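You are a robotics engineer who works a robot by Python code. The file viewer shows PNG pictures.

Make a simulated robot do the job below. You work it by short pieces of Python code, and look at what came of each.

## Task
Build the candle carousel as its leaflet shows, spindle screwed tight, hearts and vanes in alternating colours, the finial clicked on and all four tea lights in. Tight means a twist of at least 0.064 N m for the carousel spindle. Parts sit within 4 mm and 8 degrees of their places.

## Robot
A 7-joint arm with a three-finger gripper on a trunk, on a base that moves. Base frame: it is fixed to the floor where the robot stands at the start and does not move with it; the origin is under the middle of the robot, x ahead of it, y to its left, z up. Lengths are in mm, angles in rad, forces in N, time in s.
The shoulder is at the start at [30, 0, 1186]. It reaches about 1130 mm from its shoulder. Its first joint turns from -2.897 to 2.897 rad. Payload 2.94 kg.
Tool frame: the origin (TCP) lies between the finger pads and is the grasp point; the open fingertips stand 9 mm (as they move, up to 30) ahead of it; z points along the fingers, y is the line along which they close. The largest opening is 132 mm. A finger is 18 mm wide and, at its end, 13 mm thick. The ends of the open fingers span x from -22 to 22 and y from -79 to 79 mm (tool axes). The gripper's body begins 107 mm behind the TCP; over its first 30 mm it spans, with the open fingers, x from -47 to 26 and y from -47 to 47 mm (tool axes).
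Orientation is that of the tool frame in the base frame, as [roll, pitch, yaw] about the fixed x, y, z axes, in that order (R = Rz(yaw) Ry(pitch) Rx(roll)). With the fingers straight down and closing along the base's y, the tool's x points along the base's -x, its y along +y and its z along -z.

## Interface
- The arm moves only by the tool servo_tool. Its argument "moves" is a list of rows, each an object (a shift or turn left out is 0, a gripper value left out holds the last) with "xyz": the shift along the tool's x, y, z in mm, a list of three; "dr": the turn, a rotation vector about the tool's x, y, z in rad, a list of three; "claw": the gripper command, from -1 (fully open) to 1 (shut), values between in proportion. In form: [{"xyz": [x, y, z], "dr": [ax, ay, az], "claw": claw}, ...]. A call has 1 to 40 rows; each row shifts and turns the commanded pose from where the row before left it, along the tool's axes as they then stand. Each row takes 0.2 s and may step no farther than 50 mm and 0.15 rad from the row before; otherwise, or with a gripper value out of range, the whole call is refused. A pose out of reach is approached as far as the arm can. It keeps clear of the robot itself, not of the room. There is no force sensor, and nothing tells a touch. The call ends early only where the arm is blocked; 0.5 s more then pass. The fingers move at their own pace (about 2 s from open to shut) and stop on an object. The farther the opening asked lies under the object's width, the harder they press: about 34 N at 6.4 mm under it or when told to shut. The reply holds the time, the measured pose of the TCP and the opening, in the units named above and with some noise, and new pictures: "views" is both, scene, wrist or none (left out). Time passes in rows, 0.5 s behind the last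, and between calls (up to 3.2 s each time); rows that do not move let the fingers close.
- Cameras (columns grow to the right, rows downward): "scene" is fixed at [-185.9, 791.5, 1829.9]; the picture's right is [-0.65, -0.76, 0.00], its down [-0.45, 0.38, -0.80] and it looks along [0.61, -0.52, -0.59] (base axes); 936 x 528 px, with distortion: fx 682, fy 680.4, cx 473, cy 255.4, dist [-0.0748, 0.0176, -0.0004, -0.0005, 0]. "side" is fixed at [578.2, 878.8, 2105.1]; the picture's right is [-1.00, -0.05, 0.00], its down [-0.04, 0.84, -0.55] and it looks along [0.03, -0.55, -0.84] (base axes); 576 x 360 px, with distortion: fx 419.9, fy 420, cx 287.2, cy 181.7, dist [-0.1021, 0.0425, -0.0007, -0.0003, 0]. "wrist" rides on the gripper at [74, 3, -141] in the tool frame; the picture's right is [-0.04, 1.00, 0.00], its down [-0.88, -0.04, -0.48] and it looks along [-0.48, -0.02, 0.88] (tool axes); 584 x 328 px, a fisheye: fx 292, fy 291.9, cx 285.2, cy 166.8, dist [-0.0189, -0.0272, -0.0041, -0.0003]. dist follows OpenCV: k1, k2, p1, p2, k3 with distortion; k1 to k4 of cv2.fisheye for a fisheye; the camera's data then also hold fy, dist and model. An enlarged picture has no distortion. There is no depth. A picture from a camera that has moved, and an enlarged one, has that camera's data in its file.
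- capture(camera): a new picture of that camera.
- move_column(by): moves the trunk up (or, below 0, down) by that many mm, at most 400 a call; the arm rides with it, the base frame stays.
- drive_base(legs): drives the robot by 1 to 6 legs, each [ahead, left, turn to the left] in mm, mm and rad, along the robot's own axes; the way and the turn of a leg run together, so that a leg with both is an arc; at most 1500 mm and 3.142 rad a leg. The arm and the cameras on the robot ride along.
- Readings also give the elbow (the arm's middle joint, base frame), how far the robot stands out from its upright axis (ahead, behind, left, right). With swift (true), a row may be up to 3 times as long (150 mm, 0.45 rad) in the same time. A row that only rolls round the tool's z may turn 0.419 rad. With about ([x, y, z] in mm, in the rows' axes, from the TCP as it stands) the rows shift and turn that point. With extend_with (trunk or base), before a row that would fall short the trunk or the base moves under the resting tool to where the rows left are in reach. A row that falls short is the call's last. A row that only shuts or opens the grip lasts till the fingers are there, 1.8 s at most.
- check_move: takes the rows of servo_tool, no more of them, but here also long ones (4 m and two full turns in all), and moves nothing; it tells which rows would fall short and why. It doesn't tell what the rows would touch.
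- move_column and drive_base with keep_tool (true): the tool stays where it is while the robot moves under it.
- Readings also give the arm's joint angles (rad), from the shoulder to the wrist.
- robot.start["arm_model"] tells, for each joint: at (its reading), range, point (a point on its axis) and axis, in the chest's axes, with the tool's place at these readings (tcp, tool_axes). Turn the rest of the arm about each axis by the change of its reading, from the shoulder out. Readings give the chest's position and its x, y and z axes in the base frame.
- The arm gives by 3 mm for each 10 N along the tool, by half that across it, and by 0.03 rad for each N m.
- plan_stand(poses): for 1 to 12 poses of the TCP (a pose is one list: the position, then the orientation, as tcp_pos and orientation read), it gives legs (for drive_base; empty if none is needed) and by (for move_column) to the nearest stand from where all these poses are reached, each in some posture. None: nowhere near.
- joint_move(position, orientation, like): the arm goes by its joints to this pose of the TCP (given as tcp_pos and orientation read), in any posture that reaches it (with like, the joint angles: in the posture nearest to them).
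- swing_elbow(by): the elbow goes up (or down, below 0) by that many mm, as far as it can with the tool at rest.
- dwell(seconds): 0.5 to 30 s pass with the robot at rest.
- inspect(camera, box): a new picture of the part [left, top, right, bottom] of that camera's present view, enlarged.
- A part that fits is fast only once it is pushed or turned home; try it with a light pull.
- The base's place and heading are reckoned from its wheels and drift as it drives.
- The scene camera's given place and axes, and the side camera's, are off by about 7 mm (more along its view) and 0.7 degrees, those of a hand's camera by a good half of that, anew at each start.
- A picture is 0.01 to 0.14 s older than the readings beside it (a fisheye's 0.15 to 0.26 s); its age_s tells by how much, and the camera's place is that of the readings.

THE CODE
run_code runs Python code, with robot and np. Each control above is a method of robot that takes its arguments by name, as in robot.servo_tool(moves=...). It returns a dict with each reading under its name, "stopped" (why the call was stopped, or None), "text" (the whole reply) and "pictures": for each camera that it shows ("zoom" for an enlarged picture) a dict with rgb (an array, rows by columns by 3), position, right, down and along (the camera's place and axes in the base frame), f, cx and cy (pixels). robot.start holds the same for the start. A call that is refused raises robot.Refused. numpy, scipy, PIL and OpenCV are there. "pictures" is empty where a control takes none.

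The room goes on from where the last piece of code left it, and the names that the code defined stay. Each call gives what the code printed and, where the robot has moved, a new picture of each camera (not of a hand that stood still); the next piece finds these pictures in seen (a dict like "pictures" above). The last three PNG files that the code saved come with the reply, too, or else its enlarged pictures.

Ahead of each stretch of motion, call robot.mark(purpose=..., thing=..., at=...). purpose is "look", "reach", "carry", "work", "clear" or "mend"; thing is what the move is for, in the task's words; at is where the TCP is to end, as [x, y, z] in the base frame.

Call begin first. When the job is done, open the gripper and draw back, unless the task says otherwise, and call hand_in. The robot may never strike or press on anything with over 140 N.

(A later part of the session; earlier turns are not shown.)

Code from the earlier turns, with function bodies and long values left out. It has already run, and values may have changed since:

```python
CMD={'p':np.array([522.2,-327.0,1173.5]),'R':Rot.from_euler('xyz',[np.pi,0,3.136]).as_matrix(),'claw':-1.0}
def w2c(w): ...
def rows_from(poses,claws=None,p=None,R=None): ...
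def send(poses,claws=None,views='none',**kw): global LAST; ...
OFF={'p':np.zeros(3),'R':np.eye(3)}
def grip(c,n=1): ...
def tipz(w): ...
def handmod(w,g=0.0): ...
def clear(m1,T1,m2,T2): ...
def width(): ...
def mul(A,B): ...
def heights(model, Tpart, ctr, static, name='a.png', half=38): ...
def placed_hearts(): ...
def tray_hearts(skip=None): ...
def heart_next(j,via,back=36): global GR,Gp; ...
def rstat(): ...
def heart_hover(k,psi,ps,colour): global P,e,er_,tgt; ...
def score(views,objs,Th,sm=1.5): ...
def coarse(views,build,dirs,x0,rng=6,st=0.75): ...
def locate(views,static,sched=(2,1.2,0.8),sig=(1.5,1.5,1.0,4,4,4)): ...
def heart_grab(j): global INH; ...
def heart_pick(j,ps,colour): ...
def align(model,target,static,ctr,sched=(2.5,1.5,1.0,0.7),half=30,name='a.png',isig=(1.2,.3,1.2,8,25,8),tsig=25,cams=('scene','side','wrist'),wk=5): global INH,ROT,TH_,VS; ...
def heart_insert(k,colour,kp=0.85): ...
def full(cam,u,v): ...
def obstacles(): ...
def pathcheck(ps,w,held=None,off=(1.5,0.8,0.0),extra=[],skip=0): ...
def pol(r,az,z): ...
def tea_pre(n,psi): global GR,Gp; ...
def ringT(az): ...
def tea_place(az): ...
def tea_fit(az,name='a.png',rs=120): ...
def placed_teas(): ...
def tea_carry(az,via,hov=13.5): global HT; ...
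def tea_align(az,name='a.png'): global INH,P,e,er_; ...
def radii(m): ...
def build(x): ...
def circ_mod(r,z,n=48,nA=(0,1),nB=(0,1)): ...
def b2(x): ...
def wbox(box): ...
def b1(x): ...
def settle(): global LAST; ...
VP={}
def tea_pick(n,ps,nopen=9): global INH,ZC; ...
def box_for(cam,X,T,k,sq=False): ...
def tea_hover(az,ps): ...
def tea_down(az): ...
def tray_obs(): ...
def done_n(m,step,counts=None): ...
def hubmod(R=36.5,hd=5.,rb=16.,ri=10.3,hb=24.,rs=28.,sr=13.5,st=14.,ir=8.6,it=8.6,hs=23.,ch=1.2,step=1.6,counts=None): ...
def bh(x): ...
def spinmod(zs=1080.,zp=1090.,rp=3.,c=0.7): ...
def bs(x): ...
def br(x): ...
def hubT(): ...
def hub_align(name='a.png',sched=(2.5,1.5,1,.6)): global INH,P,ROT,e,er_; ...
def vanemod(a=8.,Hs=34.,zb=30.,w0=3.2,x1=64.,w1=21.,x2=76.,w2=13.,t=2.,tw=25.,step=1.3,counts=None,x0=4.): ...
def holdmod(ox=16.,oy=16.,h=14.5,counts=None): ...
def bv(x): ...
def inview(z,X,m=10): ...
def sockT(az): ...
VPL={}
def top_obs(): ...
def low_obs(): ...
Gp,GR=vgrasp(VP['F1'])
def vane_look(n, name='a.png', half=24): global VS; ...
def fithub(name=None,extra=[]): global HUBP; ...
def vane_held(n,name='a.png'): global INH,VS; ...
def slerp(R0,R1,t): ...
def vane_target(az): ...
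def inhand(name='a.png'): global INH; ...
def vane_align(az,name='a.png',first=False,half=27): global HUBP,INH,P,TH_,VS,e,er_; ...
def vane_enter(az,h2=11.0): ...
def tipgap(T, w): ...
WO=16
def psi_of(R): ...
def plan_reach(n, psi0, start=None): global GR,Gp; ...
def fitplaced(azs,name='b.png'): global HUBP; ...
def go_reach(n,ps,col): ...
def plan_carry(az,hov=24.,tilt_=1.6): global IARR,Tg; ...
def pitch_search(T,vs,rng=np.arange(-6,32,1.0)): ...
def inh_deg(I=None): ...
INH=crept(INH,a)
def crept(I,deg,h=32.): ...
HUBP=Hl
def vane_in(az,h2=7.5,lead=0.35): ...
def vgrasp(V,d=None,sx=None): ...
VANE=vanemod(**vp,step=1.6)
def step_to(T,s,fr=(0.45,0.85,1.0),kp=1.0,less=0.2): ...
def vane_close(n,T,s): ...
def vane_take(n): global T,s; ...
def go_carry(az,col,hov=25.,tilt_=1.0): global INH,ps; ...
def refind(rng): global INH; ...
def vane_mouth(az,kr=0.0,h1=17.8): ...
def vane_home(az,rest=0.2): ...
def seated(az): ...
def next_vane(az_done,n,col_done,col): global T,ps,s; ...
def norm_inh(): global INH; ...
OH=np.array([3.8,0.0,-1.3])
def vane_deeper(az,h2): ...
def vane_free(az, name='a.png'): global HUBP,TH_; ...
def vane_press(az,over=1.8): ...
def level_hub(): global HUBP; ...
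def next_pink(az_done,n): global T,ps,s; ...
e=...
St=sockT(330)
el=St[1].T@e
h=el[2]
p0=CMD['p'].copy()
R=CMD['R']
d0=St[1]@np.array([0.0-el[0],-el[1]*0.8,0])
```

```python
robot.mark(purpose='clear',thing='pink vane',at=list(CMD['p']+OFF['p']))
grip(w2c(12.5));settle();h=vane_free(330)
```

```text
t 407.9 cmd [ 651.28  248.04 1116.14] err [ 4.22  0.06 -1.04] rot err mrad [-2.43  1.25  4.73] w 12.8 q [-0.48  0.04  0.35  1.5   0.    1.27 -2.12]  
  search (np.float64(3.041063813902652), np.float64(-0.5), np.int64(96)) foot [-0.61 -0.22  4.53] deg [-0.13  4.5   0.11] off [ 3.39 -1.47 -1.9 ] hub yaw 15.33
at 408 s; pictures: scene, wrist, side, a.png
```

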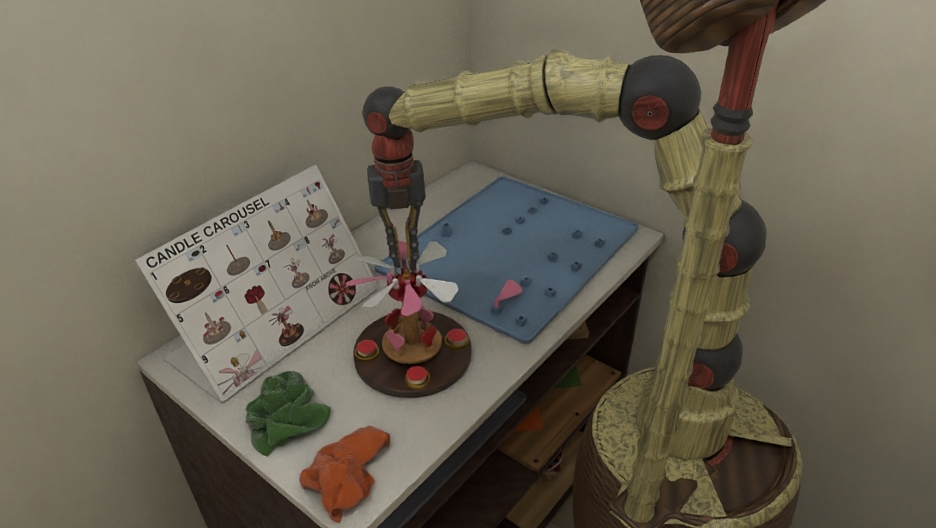

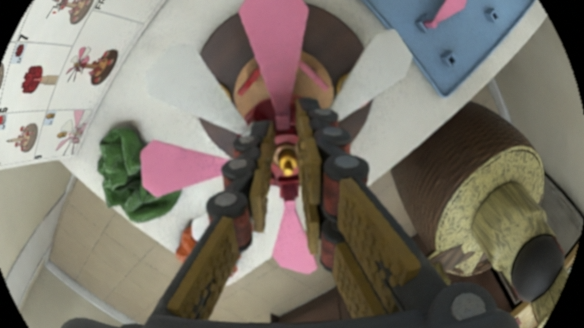

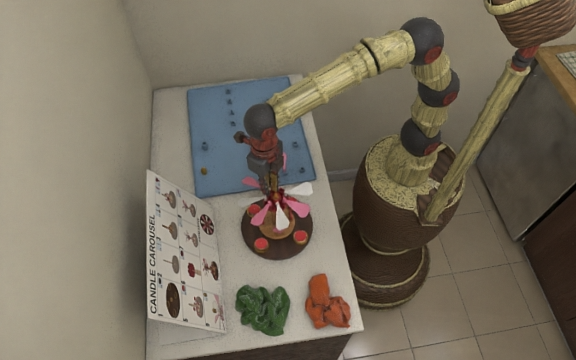

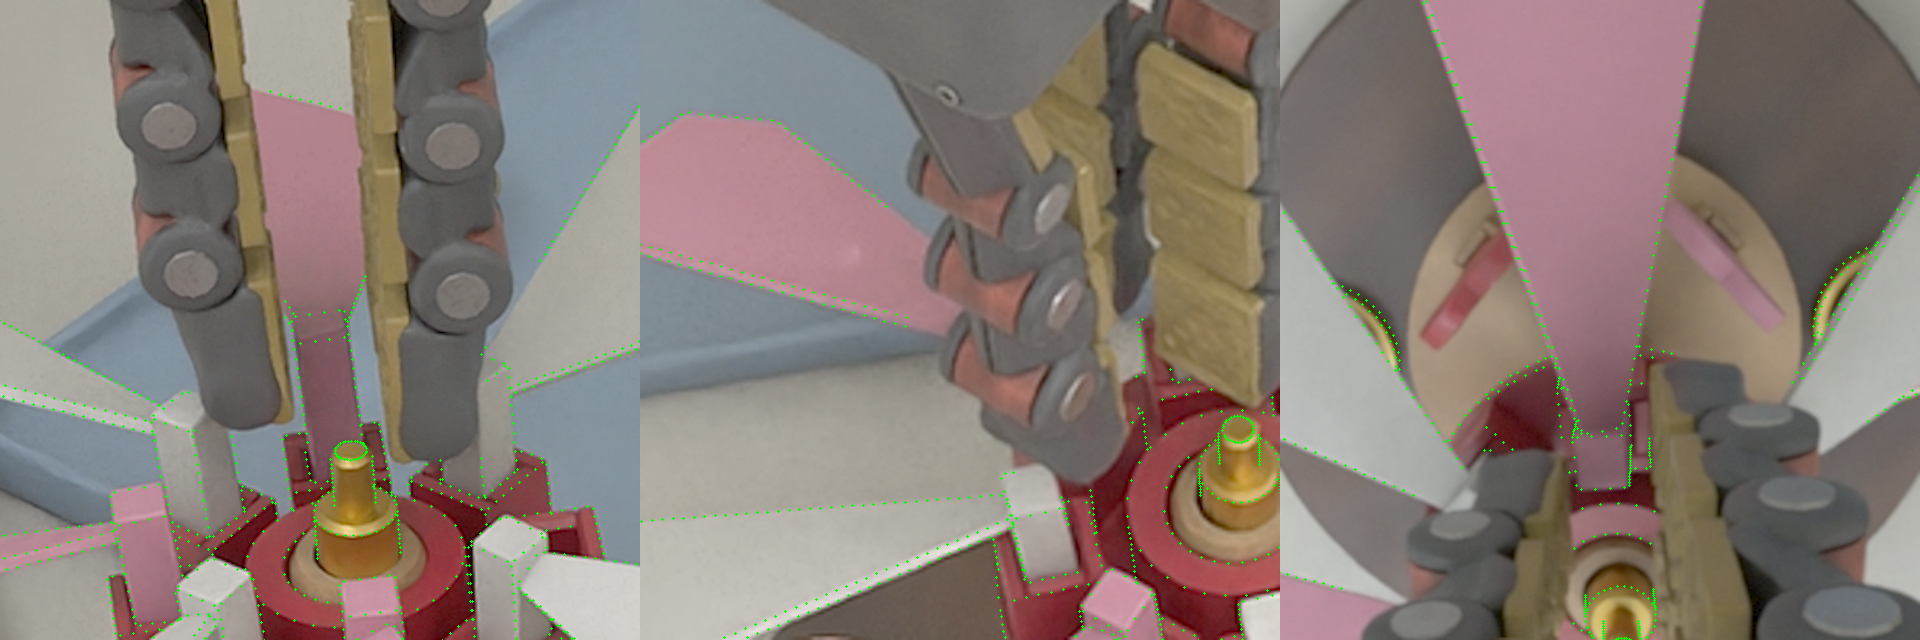

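```python
h=vane_press(330)
St=sockT(330)
print('tips',St[1].T@(TH_[0]+TH_[1]@[6.5,-0.2,tipz(width())]-St[0]),tipgap(TH_,width()),HUBP[0],1000*HUBP[1][:2,2])
fitplaced([330])
```

```text
tips now [ 0.34 -1.16 34.67] up 6.0 end dz -4.0 gaps (np.float64(1.0), np.float64(5.32), {285: np.float64(-0.47), 375: np.float64(2.19), 195: np.float64(13.81), 105: np.float64(27.21), 60: np.float64(13.5), 150: np.float64(26.34), 330: np.float64(-2.97)})
Traceback (most recent call last):
  File "code183", line 1, in <module>
    h=vane_press(330)
  File "code163", line 6, in vane_press
    g=tipgap((TH_[0]+d+[0,0,dz+over],TH_[1]),WP);print('  tips now',now,'up',round(up,1),'end dz',round(dz,1),'gaps',g);assert g[0]>1.0
                                                                                                                               ^^^^^^^^
AssertionError
at 408 s; pictures: none, as the robot has not moved
```

```python
def vane_press(az,over=1.8,rad=2.2,tan=-3.3):
    St=sockT(az);R=CMD['R'];p0=CMD['p'].copy();WP=4.0
    topz=(St[1].T@(VPL[az][0]+VPL[az][1]@[-4,0,33.7]-St[0]))[2]
    now=St[1].T@(TH_[0]+TH_[1]@[6.5,-0.2,tipz(width())]-St[0])   # mid-point of the tips, over the stem
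    up=max(0,topz+2.2-now[2]);d=St[1]@np.array([rad-now[0],tan-now[1],0]);dz=33.7-over-(now[2]+tipz(width())-tipz(WP))
    g=tipgap((TH_[0]+d+[0,0,dz+over],TH_[1]),WP);print('  tips now',now,'up',round(up,1),'end dz',round(dz,1),'gaps',g);assert g[0]>1.0
    robot.mark(purpose='work',thing='pink vane',at=list(p0+d+[0,0,dz]+OFF['p']))
    a=p0+d+[0,0,up]
    send([(p0+d*0.1+[0,0,up*0.8],R),(a,R),(a,R)]+[(p0+d+[0,0,up+(dz-up)*f],R) for f in (0.4,0.75,1.0)],[None,None,w2c(WP),None,None,None]);settle()
    OFF['p']=OFF['p']+[0,0,0.5]
    return vane_free(az)
h=vane_press(330)
St=sockT(330)
print('tips',St[1].T@(TH_[0]+TH_[1]@[6.5,-0.2,tipz(width())]-St[0]),tipgap(TH_,width()),HUBP[0],1000*HUBP[1][:2,2])
fitplaced([330])
```

```text
tips now [ 0.34 -1.16 34.67] up 6.0 end dz -4.0 gaps (np.float64(1.74), np.float64(5.31), {285: np.float64(-0.67), 375: np.float64(2.26), 195: np.float64(14.45), 105: np.float64(27.98), 60: np.float64(13.61), 150: np.float64(27.34), 330: np.float64(-2.89)})
t 410.5 cmd [ 651.83  245.26 1112.13] err [3.77 0.54 0.47] rot err mrad [-2.43  1.25  4.73] w 3.6 q [-0.48  0.04  0.35  1.5   0.    1.27 -2.12]  
  search (np.float64(3.9215079213667328), np.float64(-0.5), np.int64(36)) foot [-0.45 -0.19 -0.17] deg [-1.61  0.96  0.1 ] off [ 4.42 -1.03  0.86] hub yaw 15.32
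tips [ 2.58 -1.26 35.12] (np.float64(1.63), np.float64(6.32), {285: np.float64(1.03), 375: np.float64(1.1), 195: np.float64(16.28), 105: np.float64(27.01), 60: np.float64(11.87), 150: np.float64(27.78), 330: np.float64(1.14)}) [ 633.85  257.67 1046.43] [28.99 -9.57]
  hub [ 633.87  257.67 1046.44] yaw 15.32 axis [27.   -8.65]
  vane 330 [-0.62 -0.25 -0.19] deg [-1.58  1.44  0.07]
at 411 s; pictures: scene, wrist, side, a.png, b.png
```

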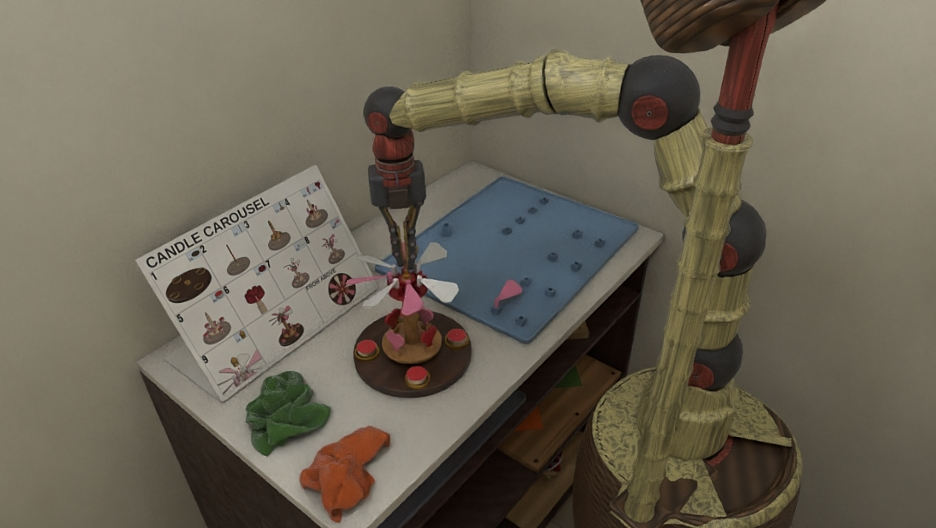

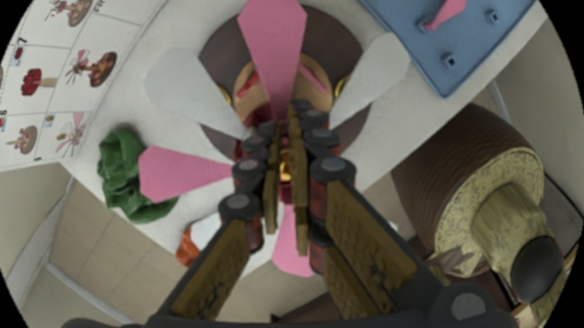

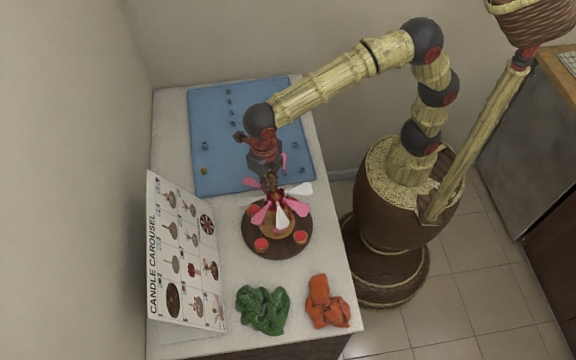

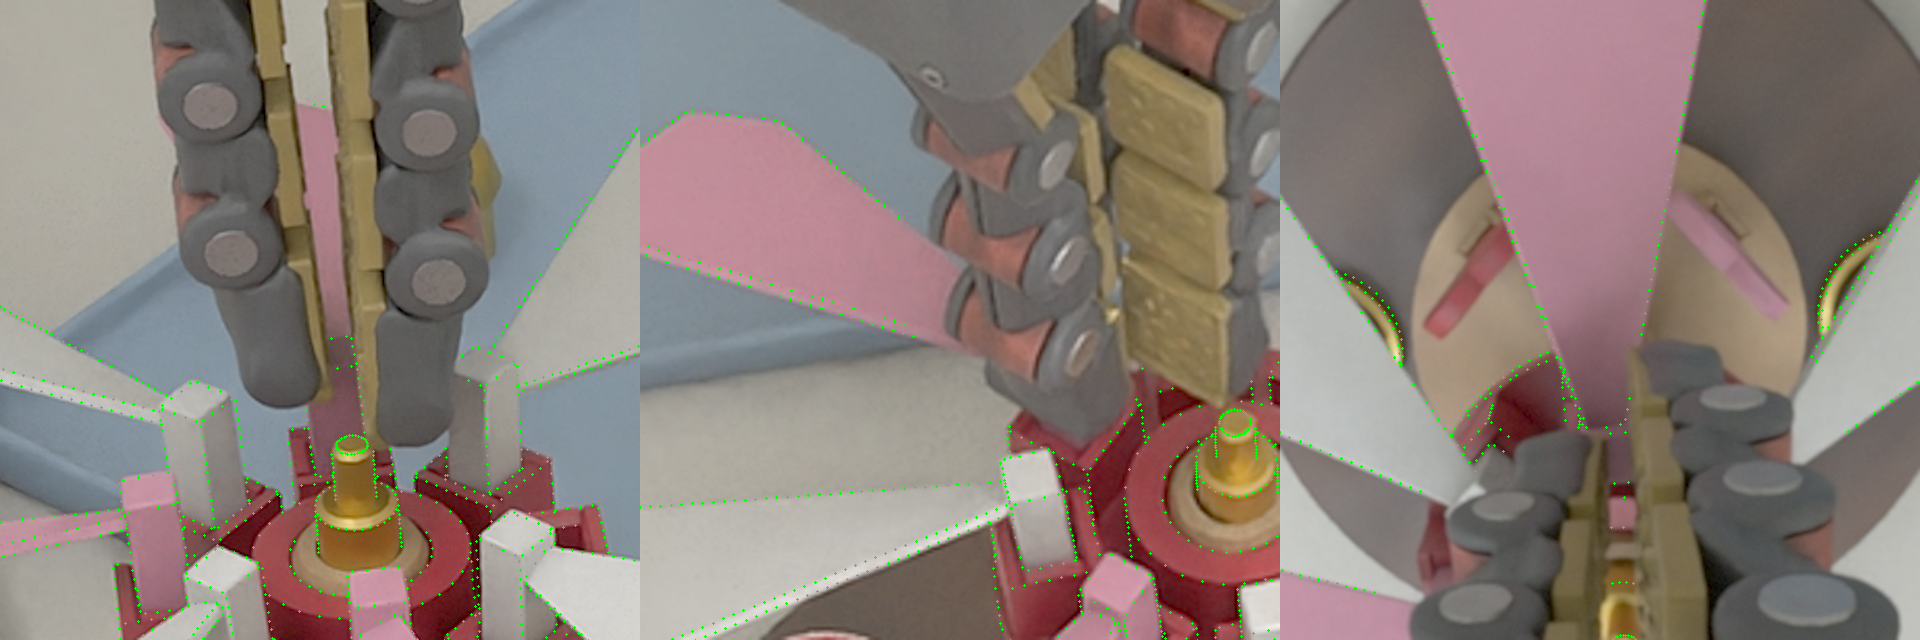

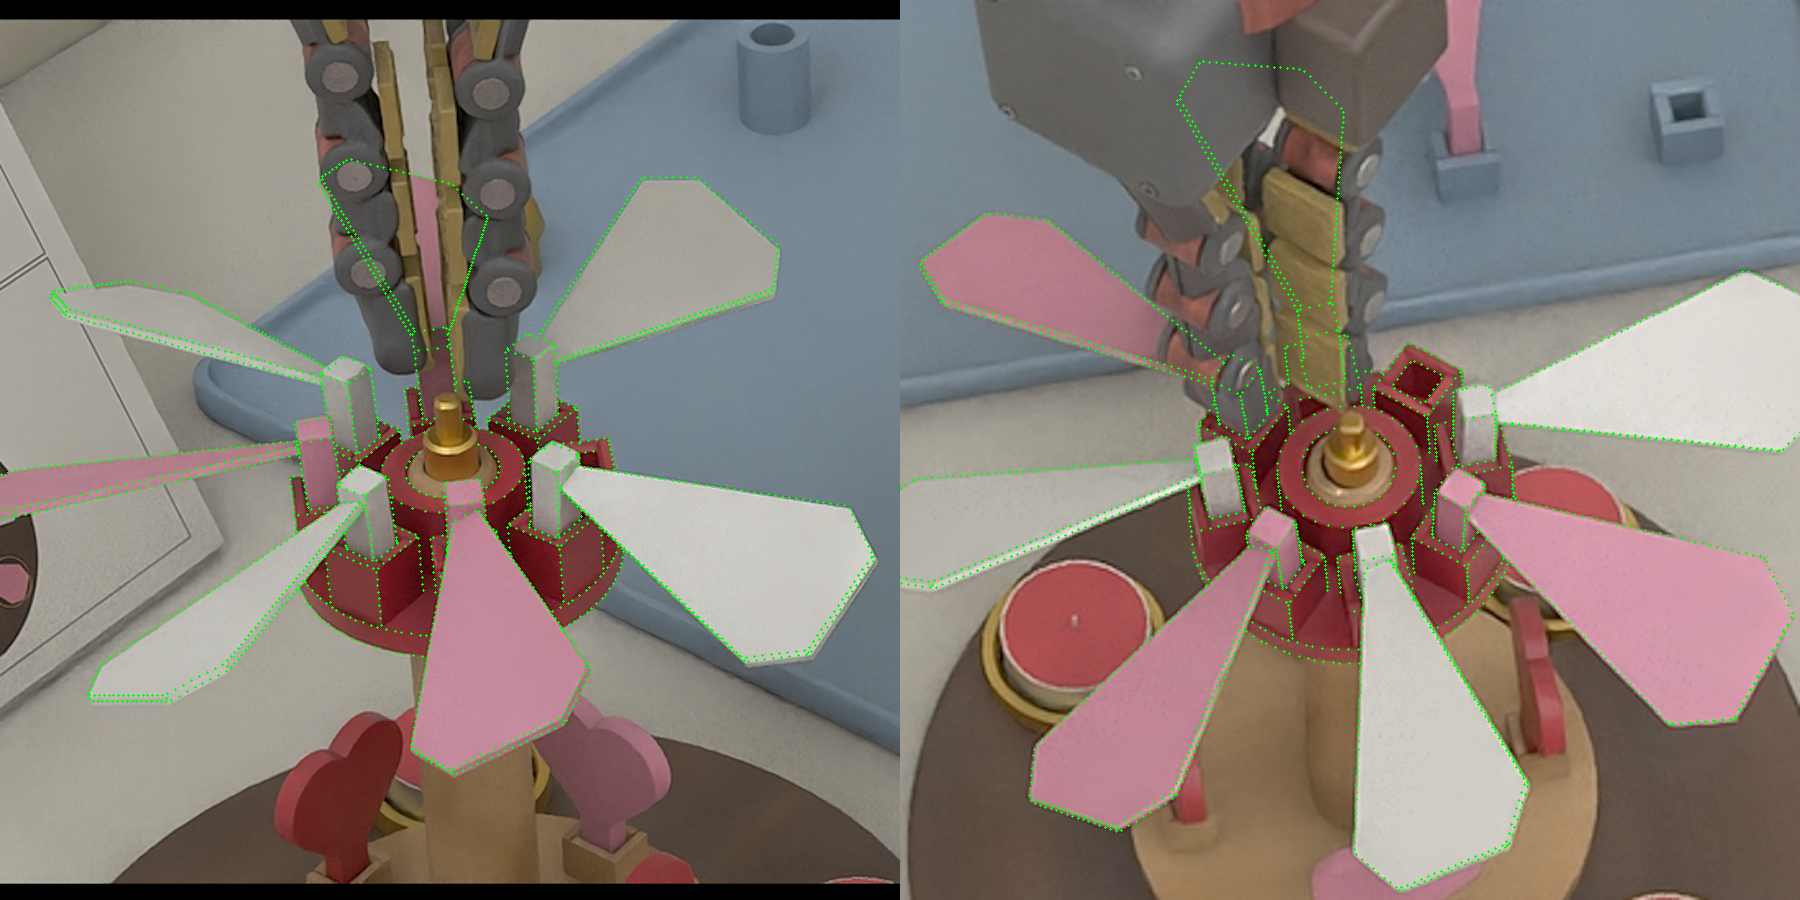

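```python
level_hub();seated(330);ps=plan_reach('B1',330);ws=[4]*3+[WO]*(len(ps)-3)
print(VP['B1'][0]);print(np.array([np.r_[p,psi_of(R)] for p,R in ps]))
print(pathcheck(ps,ws,extra=low_obs()+top_obs(),off=(4,0,-1.2)))
print(pathcheck(ps[4:],ws[4:],extra=low_obs()+top_obs(),off=(4,0,-1.2)))
```

```text
[617.56  51.34 884.85]
[[ 651.83  245.26 1124.17  -31.49]
 [ 650.08  236.52 1140.11  -31.49]
 [ 647.32  222.82 1141.39  -36.71]
 [ 642.62  199.42 1140.75  -42.15]
 [ 635.87  165.84 1139.82  -49.97]
 [ 629.65  134.85 1134.69  -57.98]
 [ 624.56  109.51 1121.52  -65.8 ]
 [ 619.83   85.99 1093.68  -69.05]
 [ 616.78   70.81 1054.24  -72.33]
 [ 614.9    61.43 1024.88  -75.1 ]
 [ 613.97   56.81 1006.91  -76.69]
 [ 613.41   54.05  991.72  -76.69]
 [ 613.17   52.83  976.32  -76.69]
 [ 613.17   52.82  960.87  -76.69]
 [ 613.17   52.82  951.22  -76.69]]
  clearance {'rotor': (18.8, 0), 'spindle': (0.1, 0), 'vaneB1': (4.0, 14), 'hub': (20.0, 0), 'spin2': (0.6, 0), 'v285': (4.3, 0), 'v375': (4.3, 0), 'v195': (16.7, 0), 'v105': (21.7, 0), 'v60': (12.2, 0), 'v150': (26.8, 0), 'v330': (4.3, 0)} rows 15
0.1
  clearance {'rotor': (25.1, 0), 'spindle': (29.0, 0), 'vaneB1': (4.0, 10), 'hub': (26.3, 0), 'spin2': (29.5, 0), 'v285': (9.1, 0), 'v375': (27.4, 0), 'v195': (31.8, 0), 'v60': (33.2, 0), 'v330': (10.4, 0)} rows 11
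4.0
at 411 s; pictures: none, as the robot has not moved
```

```python
assert pathcheck(ps,ws,extra=low_obs()+top_obs(),off=(4.4,-1.0,-1.2))>0.5
r=robot.check_move(moves=rows_from(ps[:40],None));assert 'every row' in r['text'],r['text']
robot.mark(purpose='reach',thing='pink vane',at=list(Gp));send(ps,[None]*3+[w2c(WO)]*(len(ps)-3));settle()
fitplaced(list(VPL));T,s=vane_look('B1')
```

```text
clearance {'rotor': (18.8, 0), 'spindle': (1.2, 0), 'vaneB1': (4.0, 14), 'hub': (20.0, 0), 'spin2': (1.3, 0), 'v285': (4.4, 0), 'v375': (4.3, 0), 'v195': (16.9, 0), 'v105': (22.3, 0), 'v60': (13.1, 0), 'v150': (27.6, 0), 'v330': (4.4, 0)} rows 15
t 414.5 cmd [613.17  52.82 951.22] err [ 5.23 -0.12 -2.32] rot err mrad [-2.91  2.21 10.69] w 15.4 q [-0.08 -0.12  0.57  1.85  0.09  0.85 -1.8 ]  
  hub [ 633.73  257.68 1046.37] yaw 15.21 axis [ 1.85 -0.98]
  vane 285 [-0.66 -0.63 -0.06] deg [-0.95  2.86  0.18]
  vane 375 [-0.62 -0.08 -0.4 ] deg [-0.29  2.79  0.02]
  vane 195 [-0.21  0.2  -0.99] deg [-0.76  1.72 -0.72]
  vane 105 [-0.63  0.12 -0.66] deg [ 0.12  2.84 -0.03]
  vane 60 [-0.42 -0.51 -0.73] deg [-0.43  2.72  0.21]
  vane 150 [-0.9  -0.22 -0.36] deg [-0.8   3.17  0.02]
  vane 330 [-0.47 -0.16 -0.78] deg [-1.04  2.58 -0.  ]
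  coarse 1.74 (np.float64(0.0), np.float64(-1.5))
  fit [-0.07 -2.08 -0.5   1.63 -0.33  0.49] sd [0.14 0.16 0.28 3.36 2.82 1.18] wr/0:149/199 wr/1:66/93 wr/5:35/45
  off [ 4.92 -2.71 -2.13] [-1.38  1.78 11.77] | stem top in tool [ 3.46  0.14 30.18] tip 27.9
at 415 s; pictures: scene, wrist, side, b.png, a.png
```

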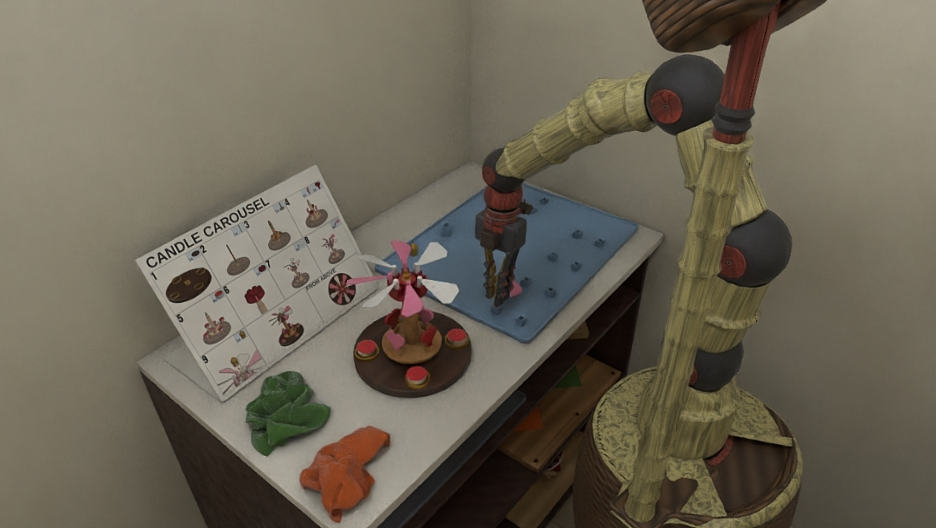

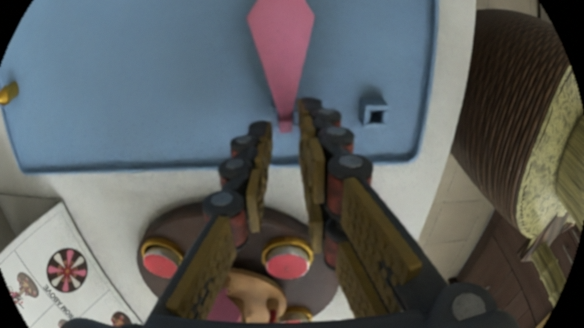

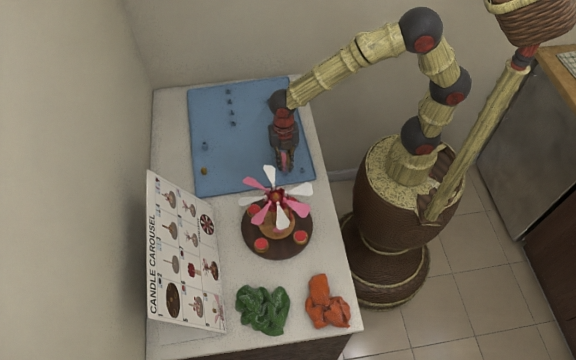

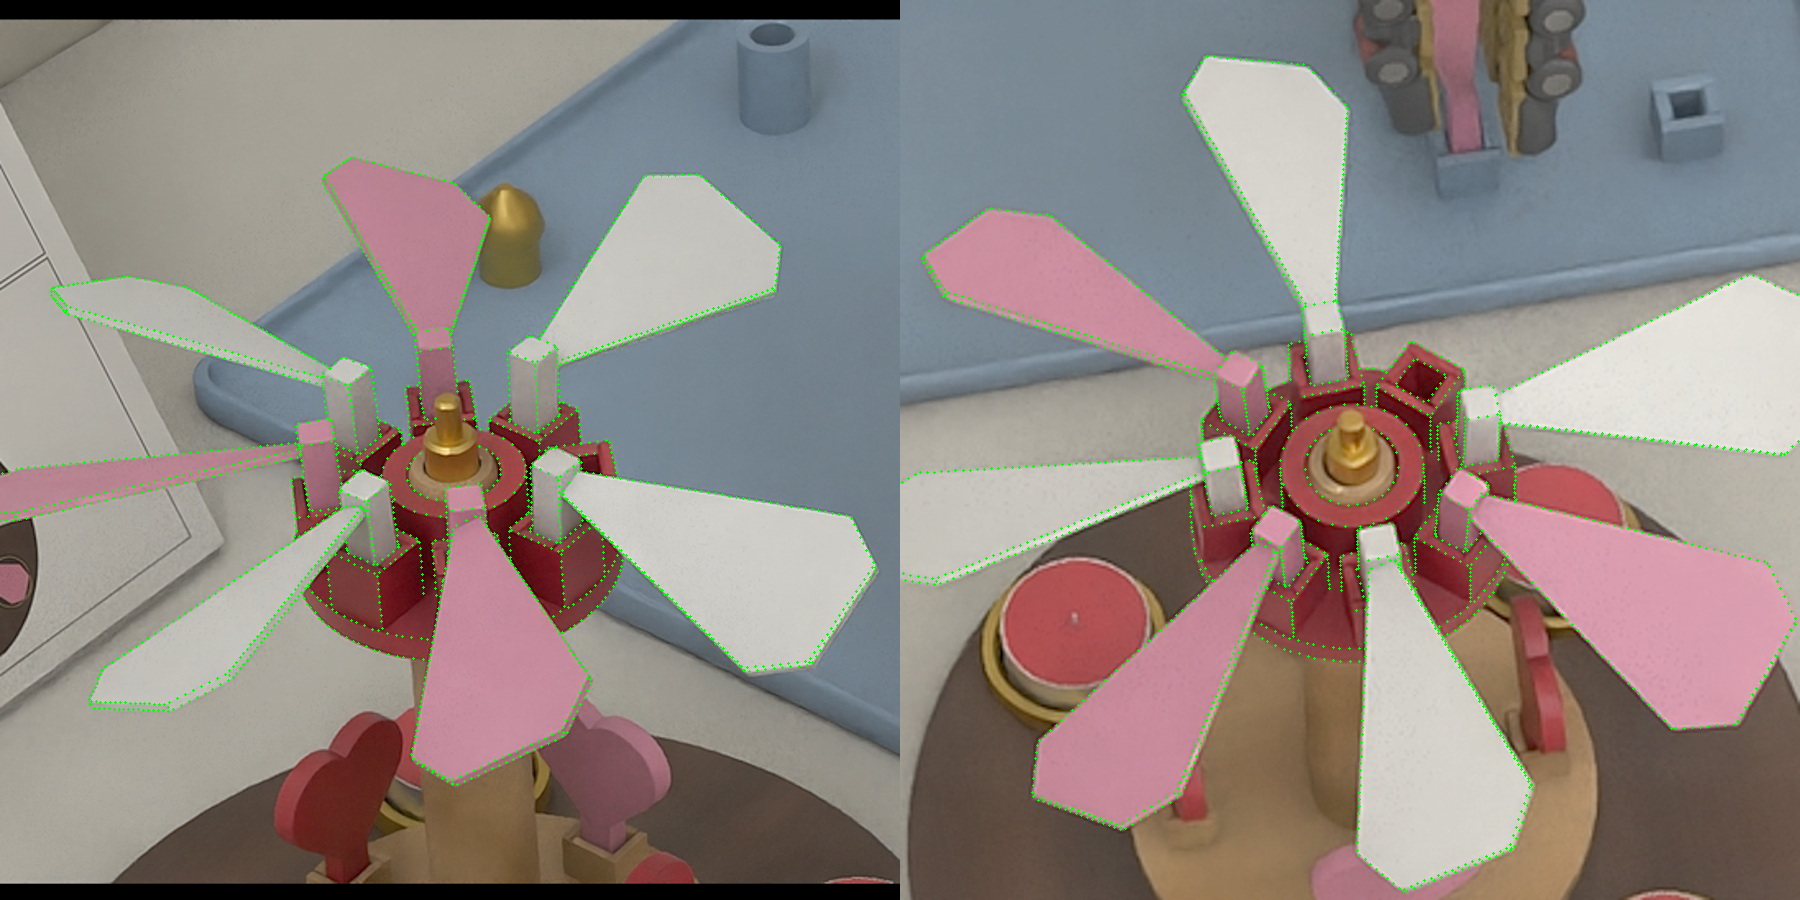

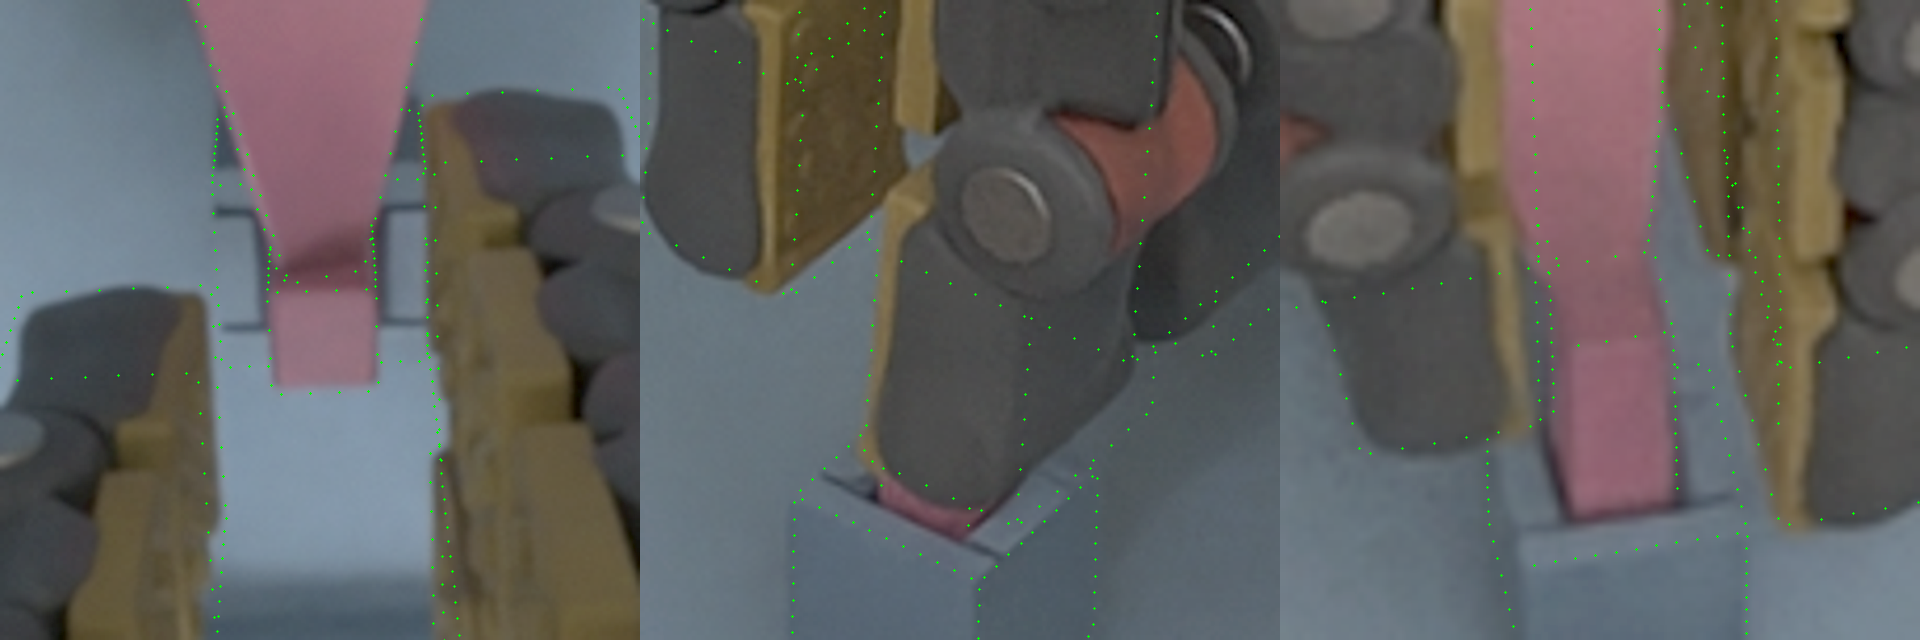

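```python
vane_take('B1')
```

```text
t 415.7 cmd [611.38  56.06 943.56] err [ 4.92 -2.16 -0.76] rot err mrad [-2.91  2.21 10.69] w 15.4 q [-0.09 -0.12  0.58  1.86  0.09  0.83 -1.79]  
  coarse 1.77 (np.float64(-0.75), np.float64(-1.5))
  fit [-0.53 -1.58 -0.1   2.47 -0.91  0.07] sd [0.12 0.14 0.28 3.43 2.81 1.2 ] wr/0:146/200 wr/1:67/93 wr/5:35/45
  off [ 4.06 -2.7  -1.38] [ 0.53  1.94 11.14] | stem top in tool [ 6.82 -1.62 23.02] tip 27.9
t 417.5 cmd [612.59  56.12 942.71] err [ 4.61 -0.22 -1.21] rot err mrad [-2.15  3.42  0.76] w 8.2 q [-0.09 -0.11  0.58  1.86  0.09  0.83 -1.78]  
  fit [-0.43 -1.64  0.33  3.16 -0.66  8.39 -0.06  0.39 -0.03  0.21  1.42  0.08] sd [0.17 0.2  0.28 2.86 2.68 1.67 0.14 0.17 0.28 5.18 9.15 2.25] wr/0:144/190 wr/1:64/93 wr/5:18/22 sc/0:45/64 sc/1:56/93 sc/2:63/93 sc/3:18/29 sc/5:30/47 sc/6:57/93 sc/7:28/37 si/0:21/22 si/1:64/93 si/5:26/33
  stem top in tool [ 7.42 -0.41 22.74] turn in hand (deg) [-0.08 -0.54  0.58] w 8.2
at 418 s; pictures: scene, wrist, side, a.png, b.png
```

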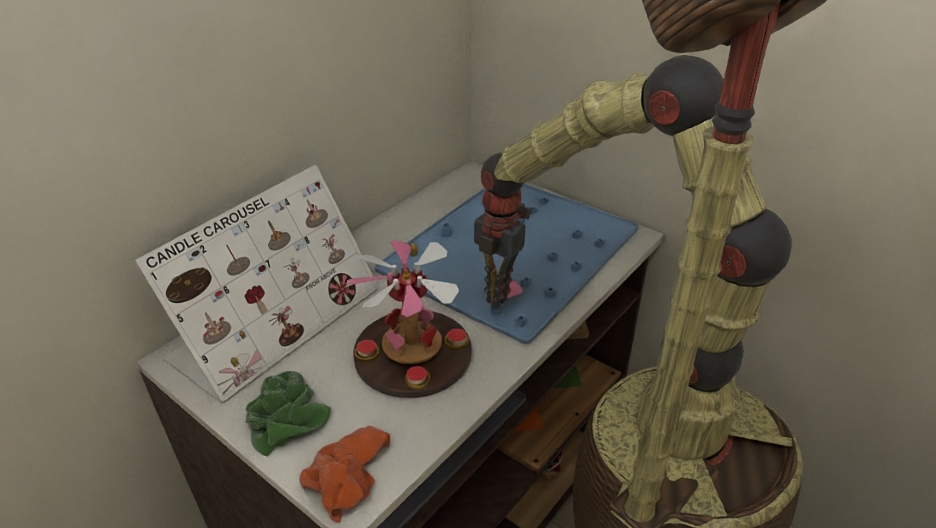

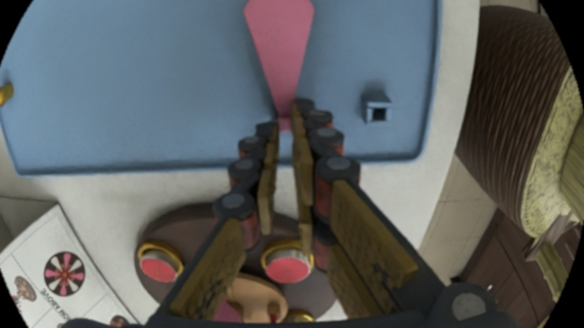

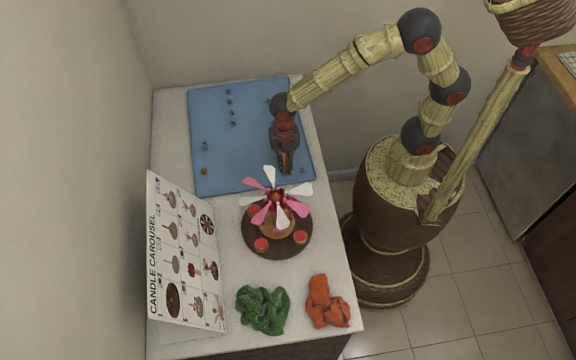

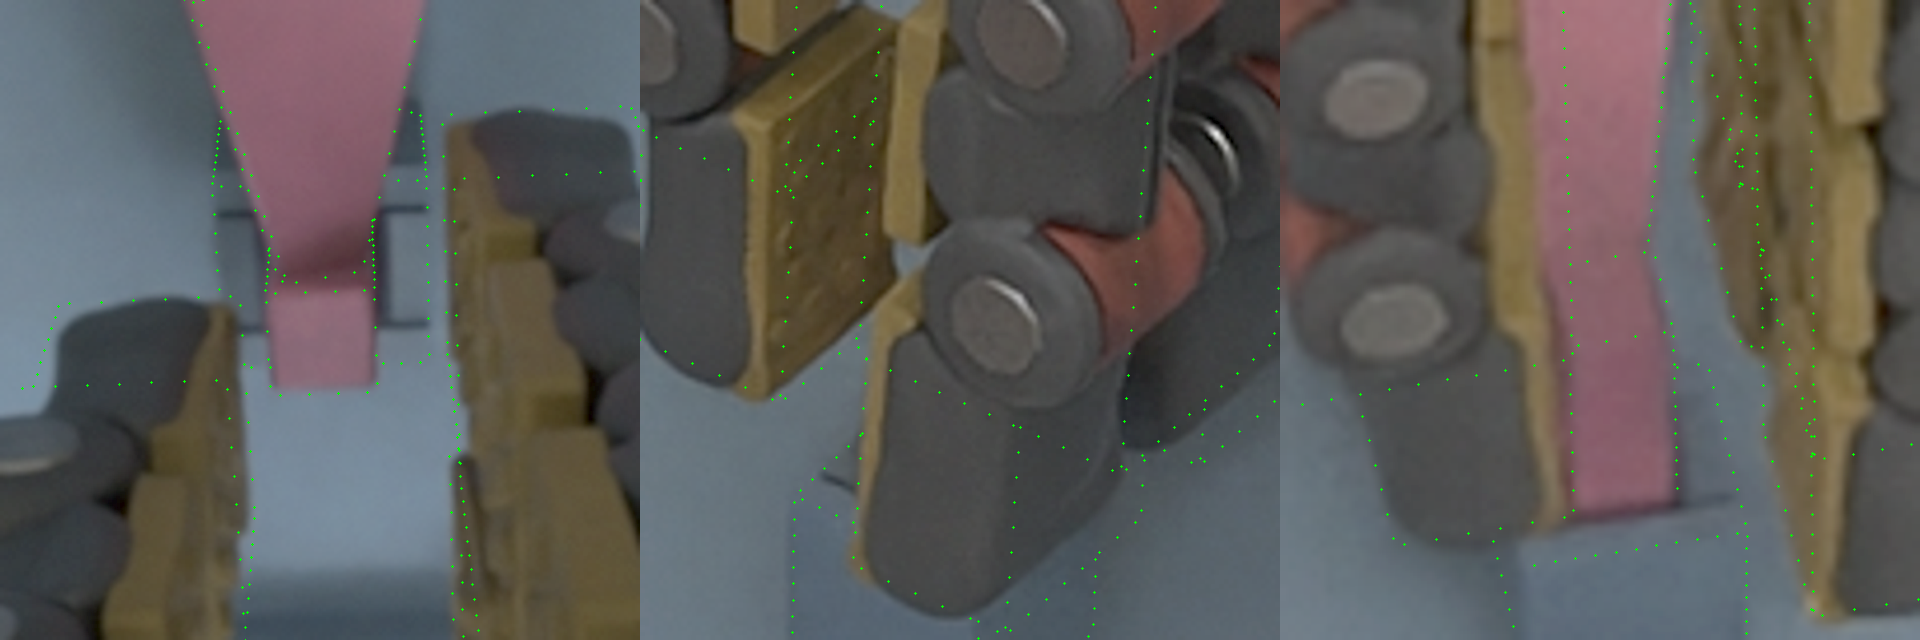

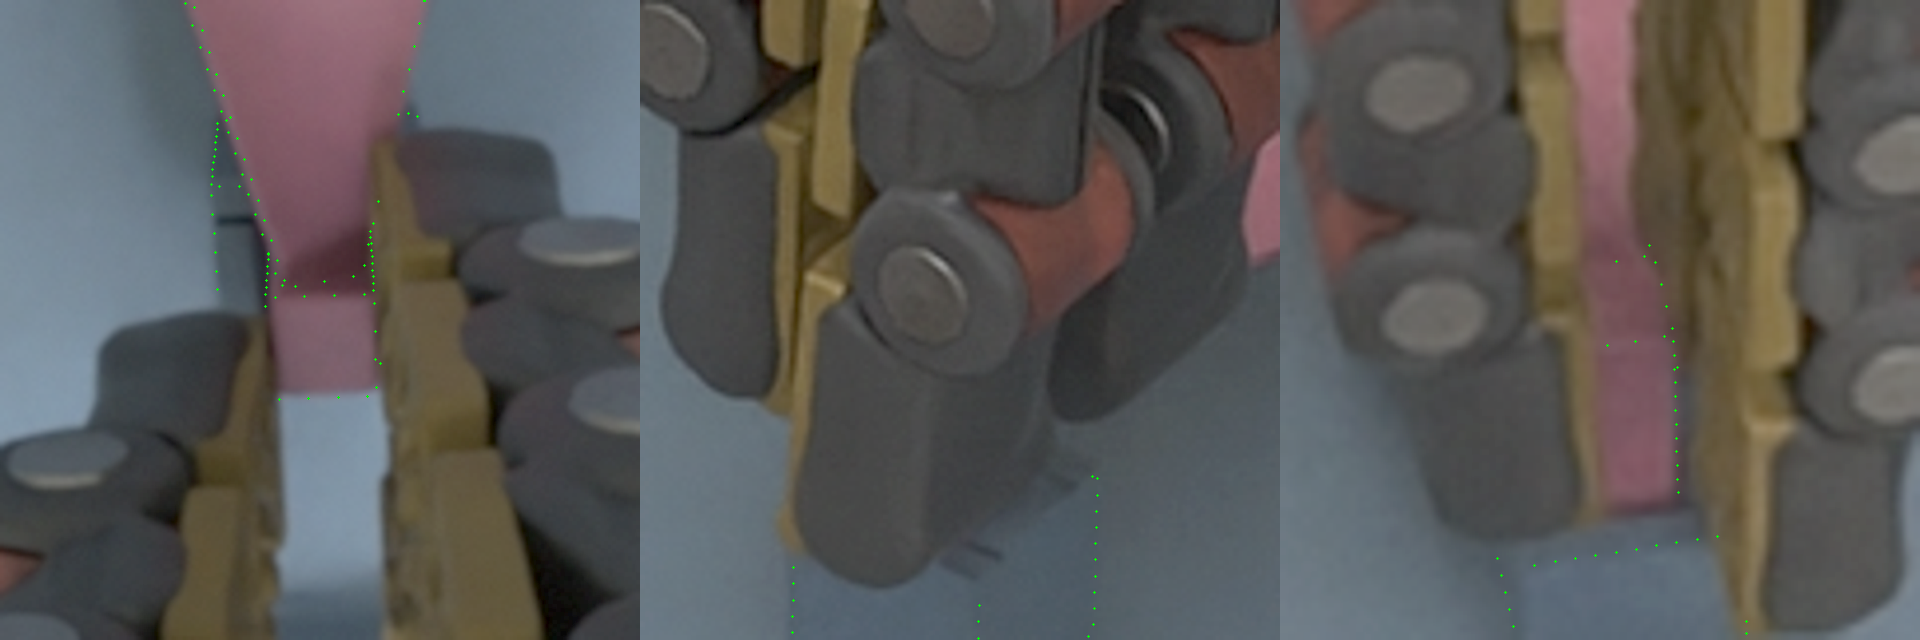

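```python
I_keep=INH;norm_inh();ps=plan_carry(240,24.0,0.6);c=pathcheck(ps[2:],8,held=(VANE,IARR),extra=low_obs()+top_obs(),off=OH)
print(np.array([np.r_[p,psi_of(R)] for p,R in ps]))
for k in range(4,len(ps)-3):
    hm=handmod(8);Tt=(ps[k][0]+OH,ps[k][1]);print(k,{a:round(min(clear(hm,Tt,VANE,VPL[a]),clear(VANE,mul(Tt,IARR),VANE,VPL[a])),1) for a in (285,195)})
INH=I_keep
```

```text
clearance {'rotor': (14.8, 13), 'spindle': (14.4, 13), 'hub': (7.9, 13), 'spin2': (15.0, 13), 'v285': (10.5, 13), 'v375': (20.7, 13), 'v195': (9.8, 12), 'v105': (19.8, 13), 'v60': (25.2, 13), 'v150': (18.4, 13), 'v330': (19.3, 13)} rows 14
[[ 612.59   56.12  951.84  -76.69]
 [ 612.59   56.12  965.19  -76.69]
 [ 612.61   56.59  978.53  -76.69]
 [ 612.74   60.14  995.04  -78.28]
 [ 612.99   67.14 1023.45  -81.05]
 [ 613.47   80.62 1060.29  -84.54]
 [ 614.05   96.52 1088.78  -91.02]
 [ 614.76  116.48 1117.07  -98.94]
 [ 615.53  137.85 1141.96 -106.79]
 [ 616.36  160.94 1159.04 -113.55]
 [ 617.52  193.25 1168.29 -116.28]
 [ 618.48  219.76 1168.43 -118.56]
 [ 618.97  233.45 1164.73 -120.19]
 [ 619.15  238.39 1154.72 -120.19]
 [ 619.15  238.58 1143.28 -120.19]
 [ 619.15  238.58 1134.43 -120.19]]
4 {285: np.float64(53.8), 195: np.float64(101.2)}
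5 {285: np.float64(44.3), 195: np.float64(92.9)}
6 {285: np.float64(35.3), 195: np.float64(90.2)}
7 {285: np.float64(22.7), 195: np.float64(62.2)}
8 {285: np.float64(24.9), 195: np.float64(47.9)}
9 {285: np.float64(27.6), 195: np.float64(46.1)}
10 {285: np.float64(26.5), 195: np.float64(38.6)}
11 {285: np.float64(23.9), 195: np.float64(25.2)}
12 {285: np.float64(19.6), 195: np.float64(21.3)}
at 418 s; pictures: none, as the robot has not moved
```

```python
go_carry(240,'pink',tilt_=0.6,hov=24.0)
```

```text
clearance {'rotor': (14.8, 13), 'spindle': (14.4, 13), 'hub': (7.9, 13), 'spin2': (15.0, 13), 'v285': (10.5, 13), 'v375': (20.7, 13), 'v195': (9.8, 12), 'v105': (19.8, 13), 'v60': (25.2, 13), 'v150': (18.4, 13), 'v330': (19.3, 13)} rows 14
t 421.1 cmd [ 619.15  238.58 1134.43] err [ 4.55  1.62 -0.23] rot err mrad [1.94 2.84 7.75] w 8.2 q [-0.49 -0.04  0.34  1.57  0.02  1.28 -0.58]  
  pitch search 0.0 4.8
  coarse 4.76 (np.float64(-0.75), np.float64(-1.5))
  fit [-0.46 -1.5  -0.02 -2.74  0.19 -0.46 -0.02  0.08  0.54 -6.31  7.29  3.58 -0.04  0.02  0.01  0.21 -0.07 -0.08] sd [0.09 0.09 0.12 1.13 1.06 0.7  0.07 0.08 0.19 5.41 3.66 1.92 0.03 0.03 0.04 0.58 0.48 0.35] sc/0:104/174 sc/1:347/387 sc/2:71/99 sc/3:52/65 sc/4:187/206 sc/5:166/225 sc/6:204/228 sc/7:161/182 sc/8:164/179 sc/9:101/114 sc/13:4/6 si/0:35/35 si/1:418/469 si/2:80/97 si/3:98/117 si/4:190/195 si/5:186/201 si/6:103/117 si/7:131/144 si/8:159/173 si/9:175/209 si/12:13/16 si/13:36/42 wr/0:149/192 wr/1:104/126 wr/2:43/69 wr/3:105/129 wr/4:9/14 wr/5:52/144 wr/7:72/78 wr/8:121/122 wr/9:86/98 wr/11:21/34 wr/13:13/13
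  off [ 4.39 -0.22 -0.92] [-1.9   2.49  7.  ] | foot - place (rad,tan,z) [ 0.49  0.12 23.84] deg [-0.56  0.02 -0.19] hub yaw 15.21 top in tool [ 7.19 -0.29 23.28]
  in hand deg [0.54 0.07 0.2 ] planned [ 0.9  -0.35 -0.  ]
at 422 s; pictures: scene, wrist, side, a.png
```

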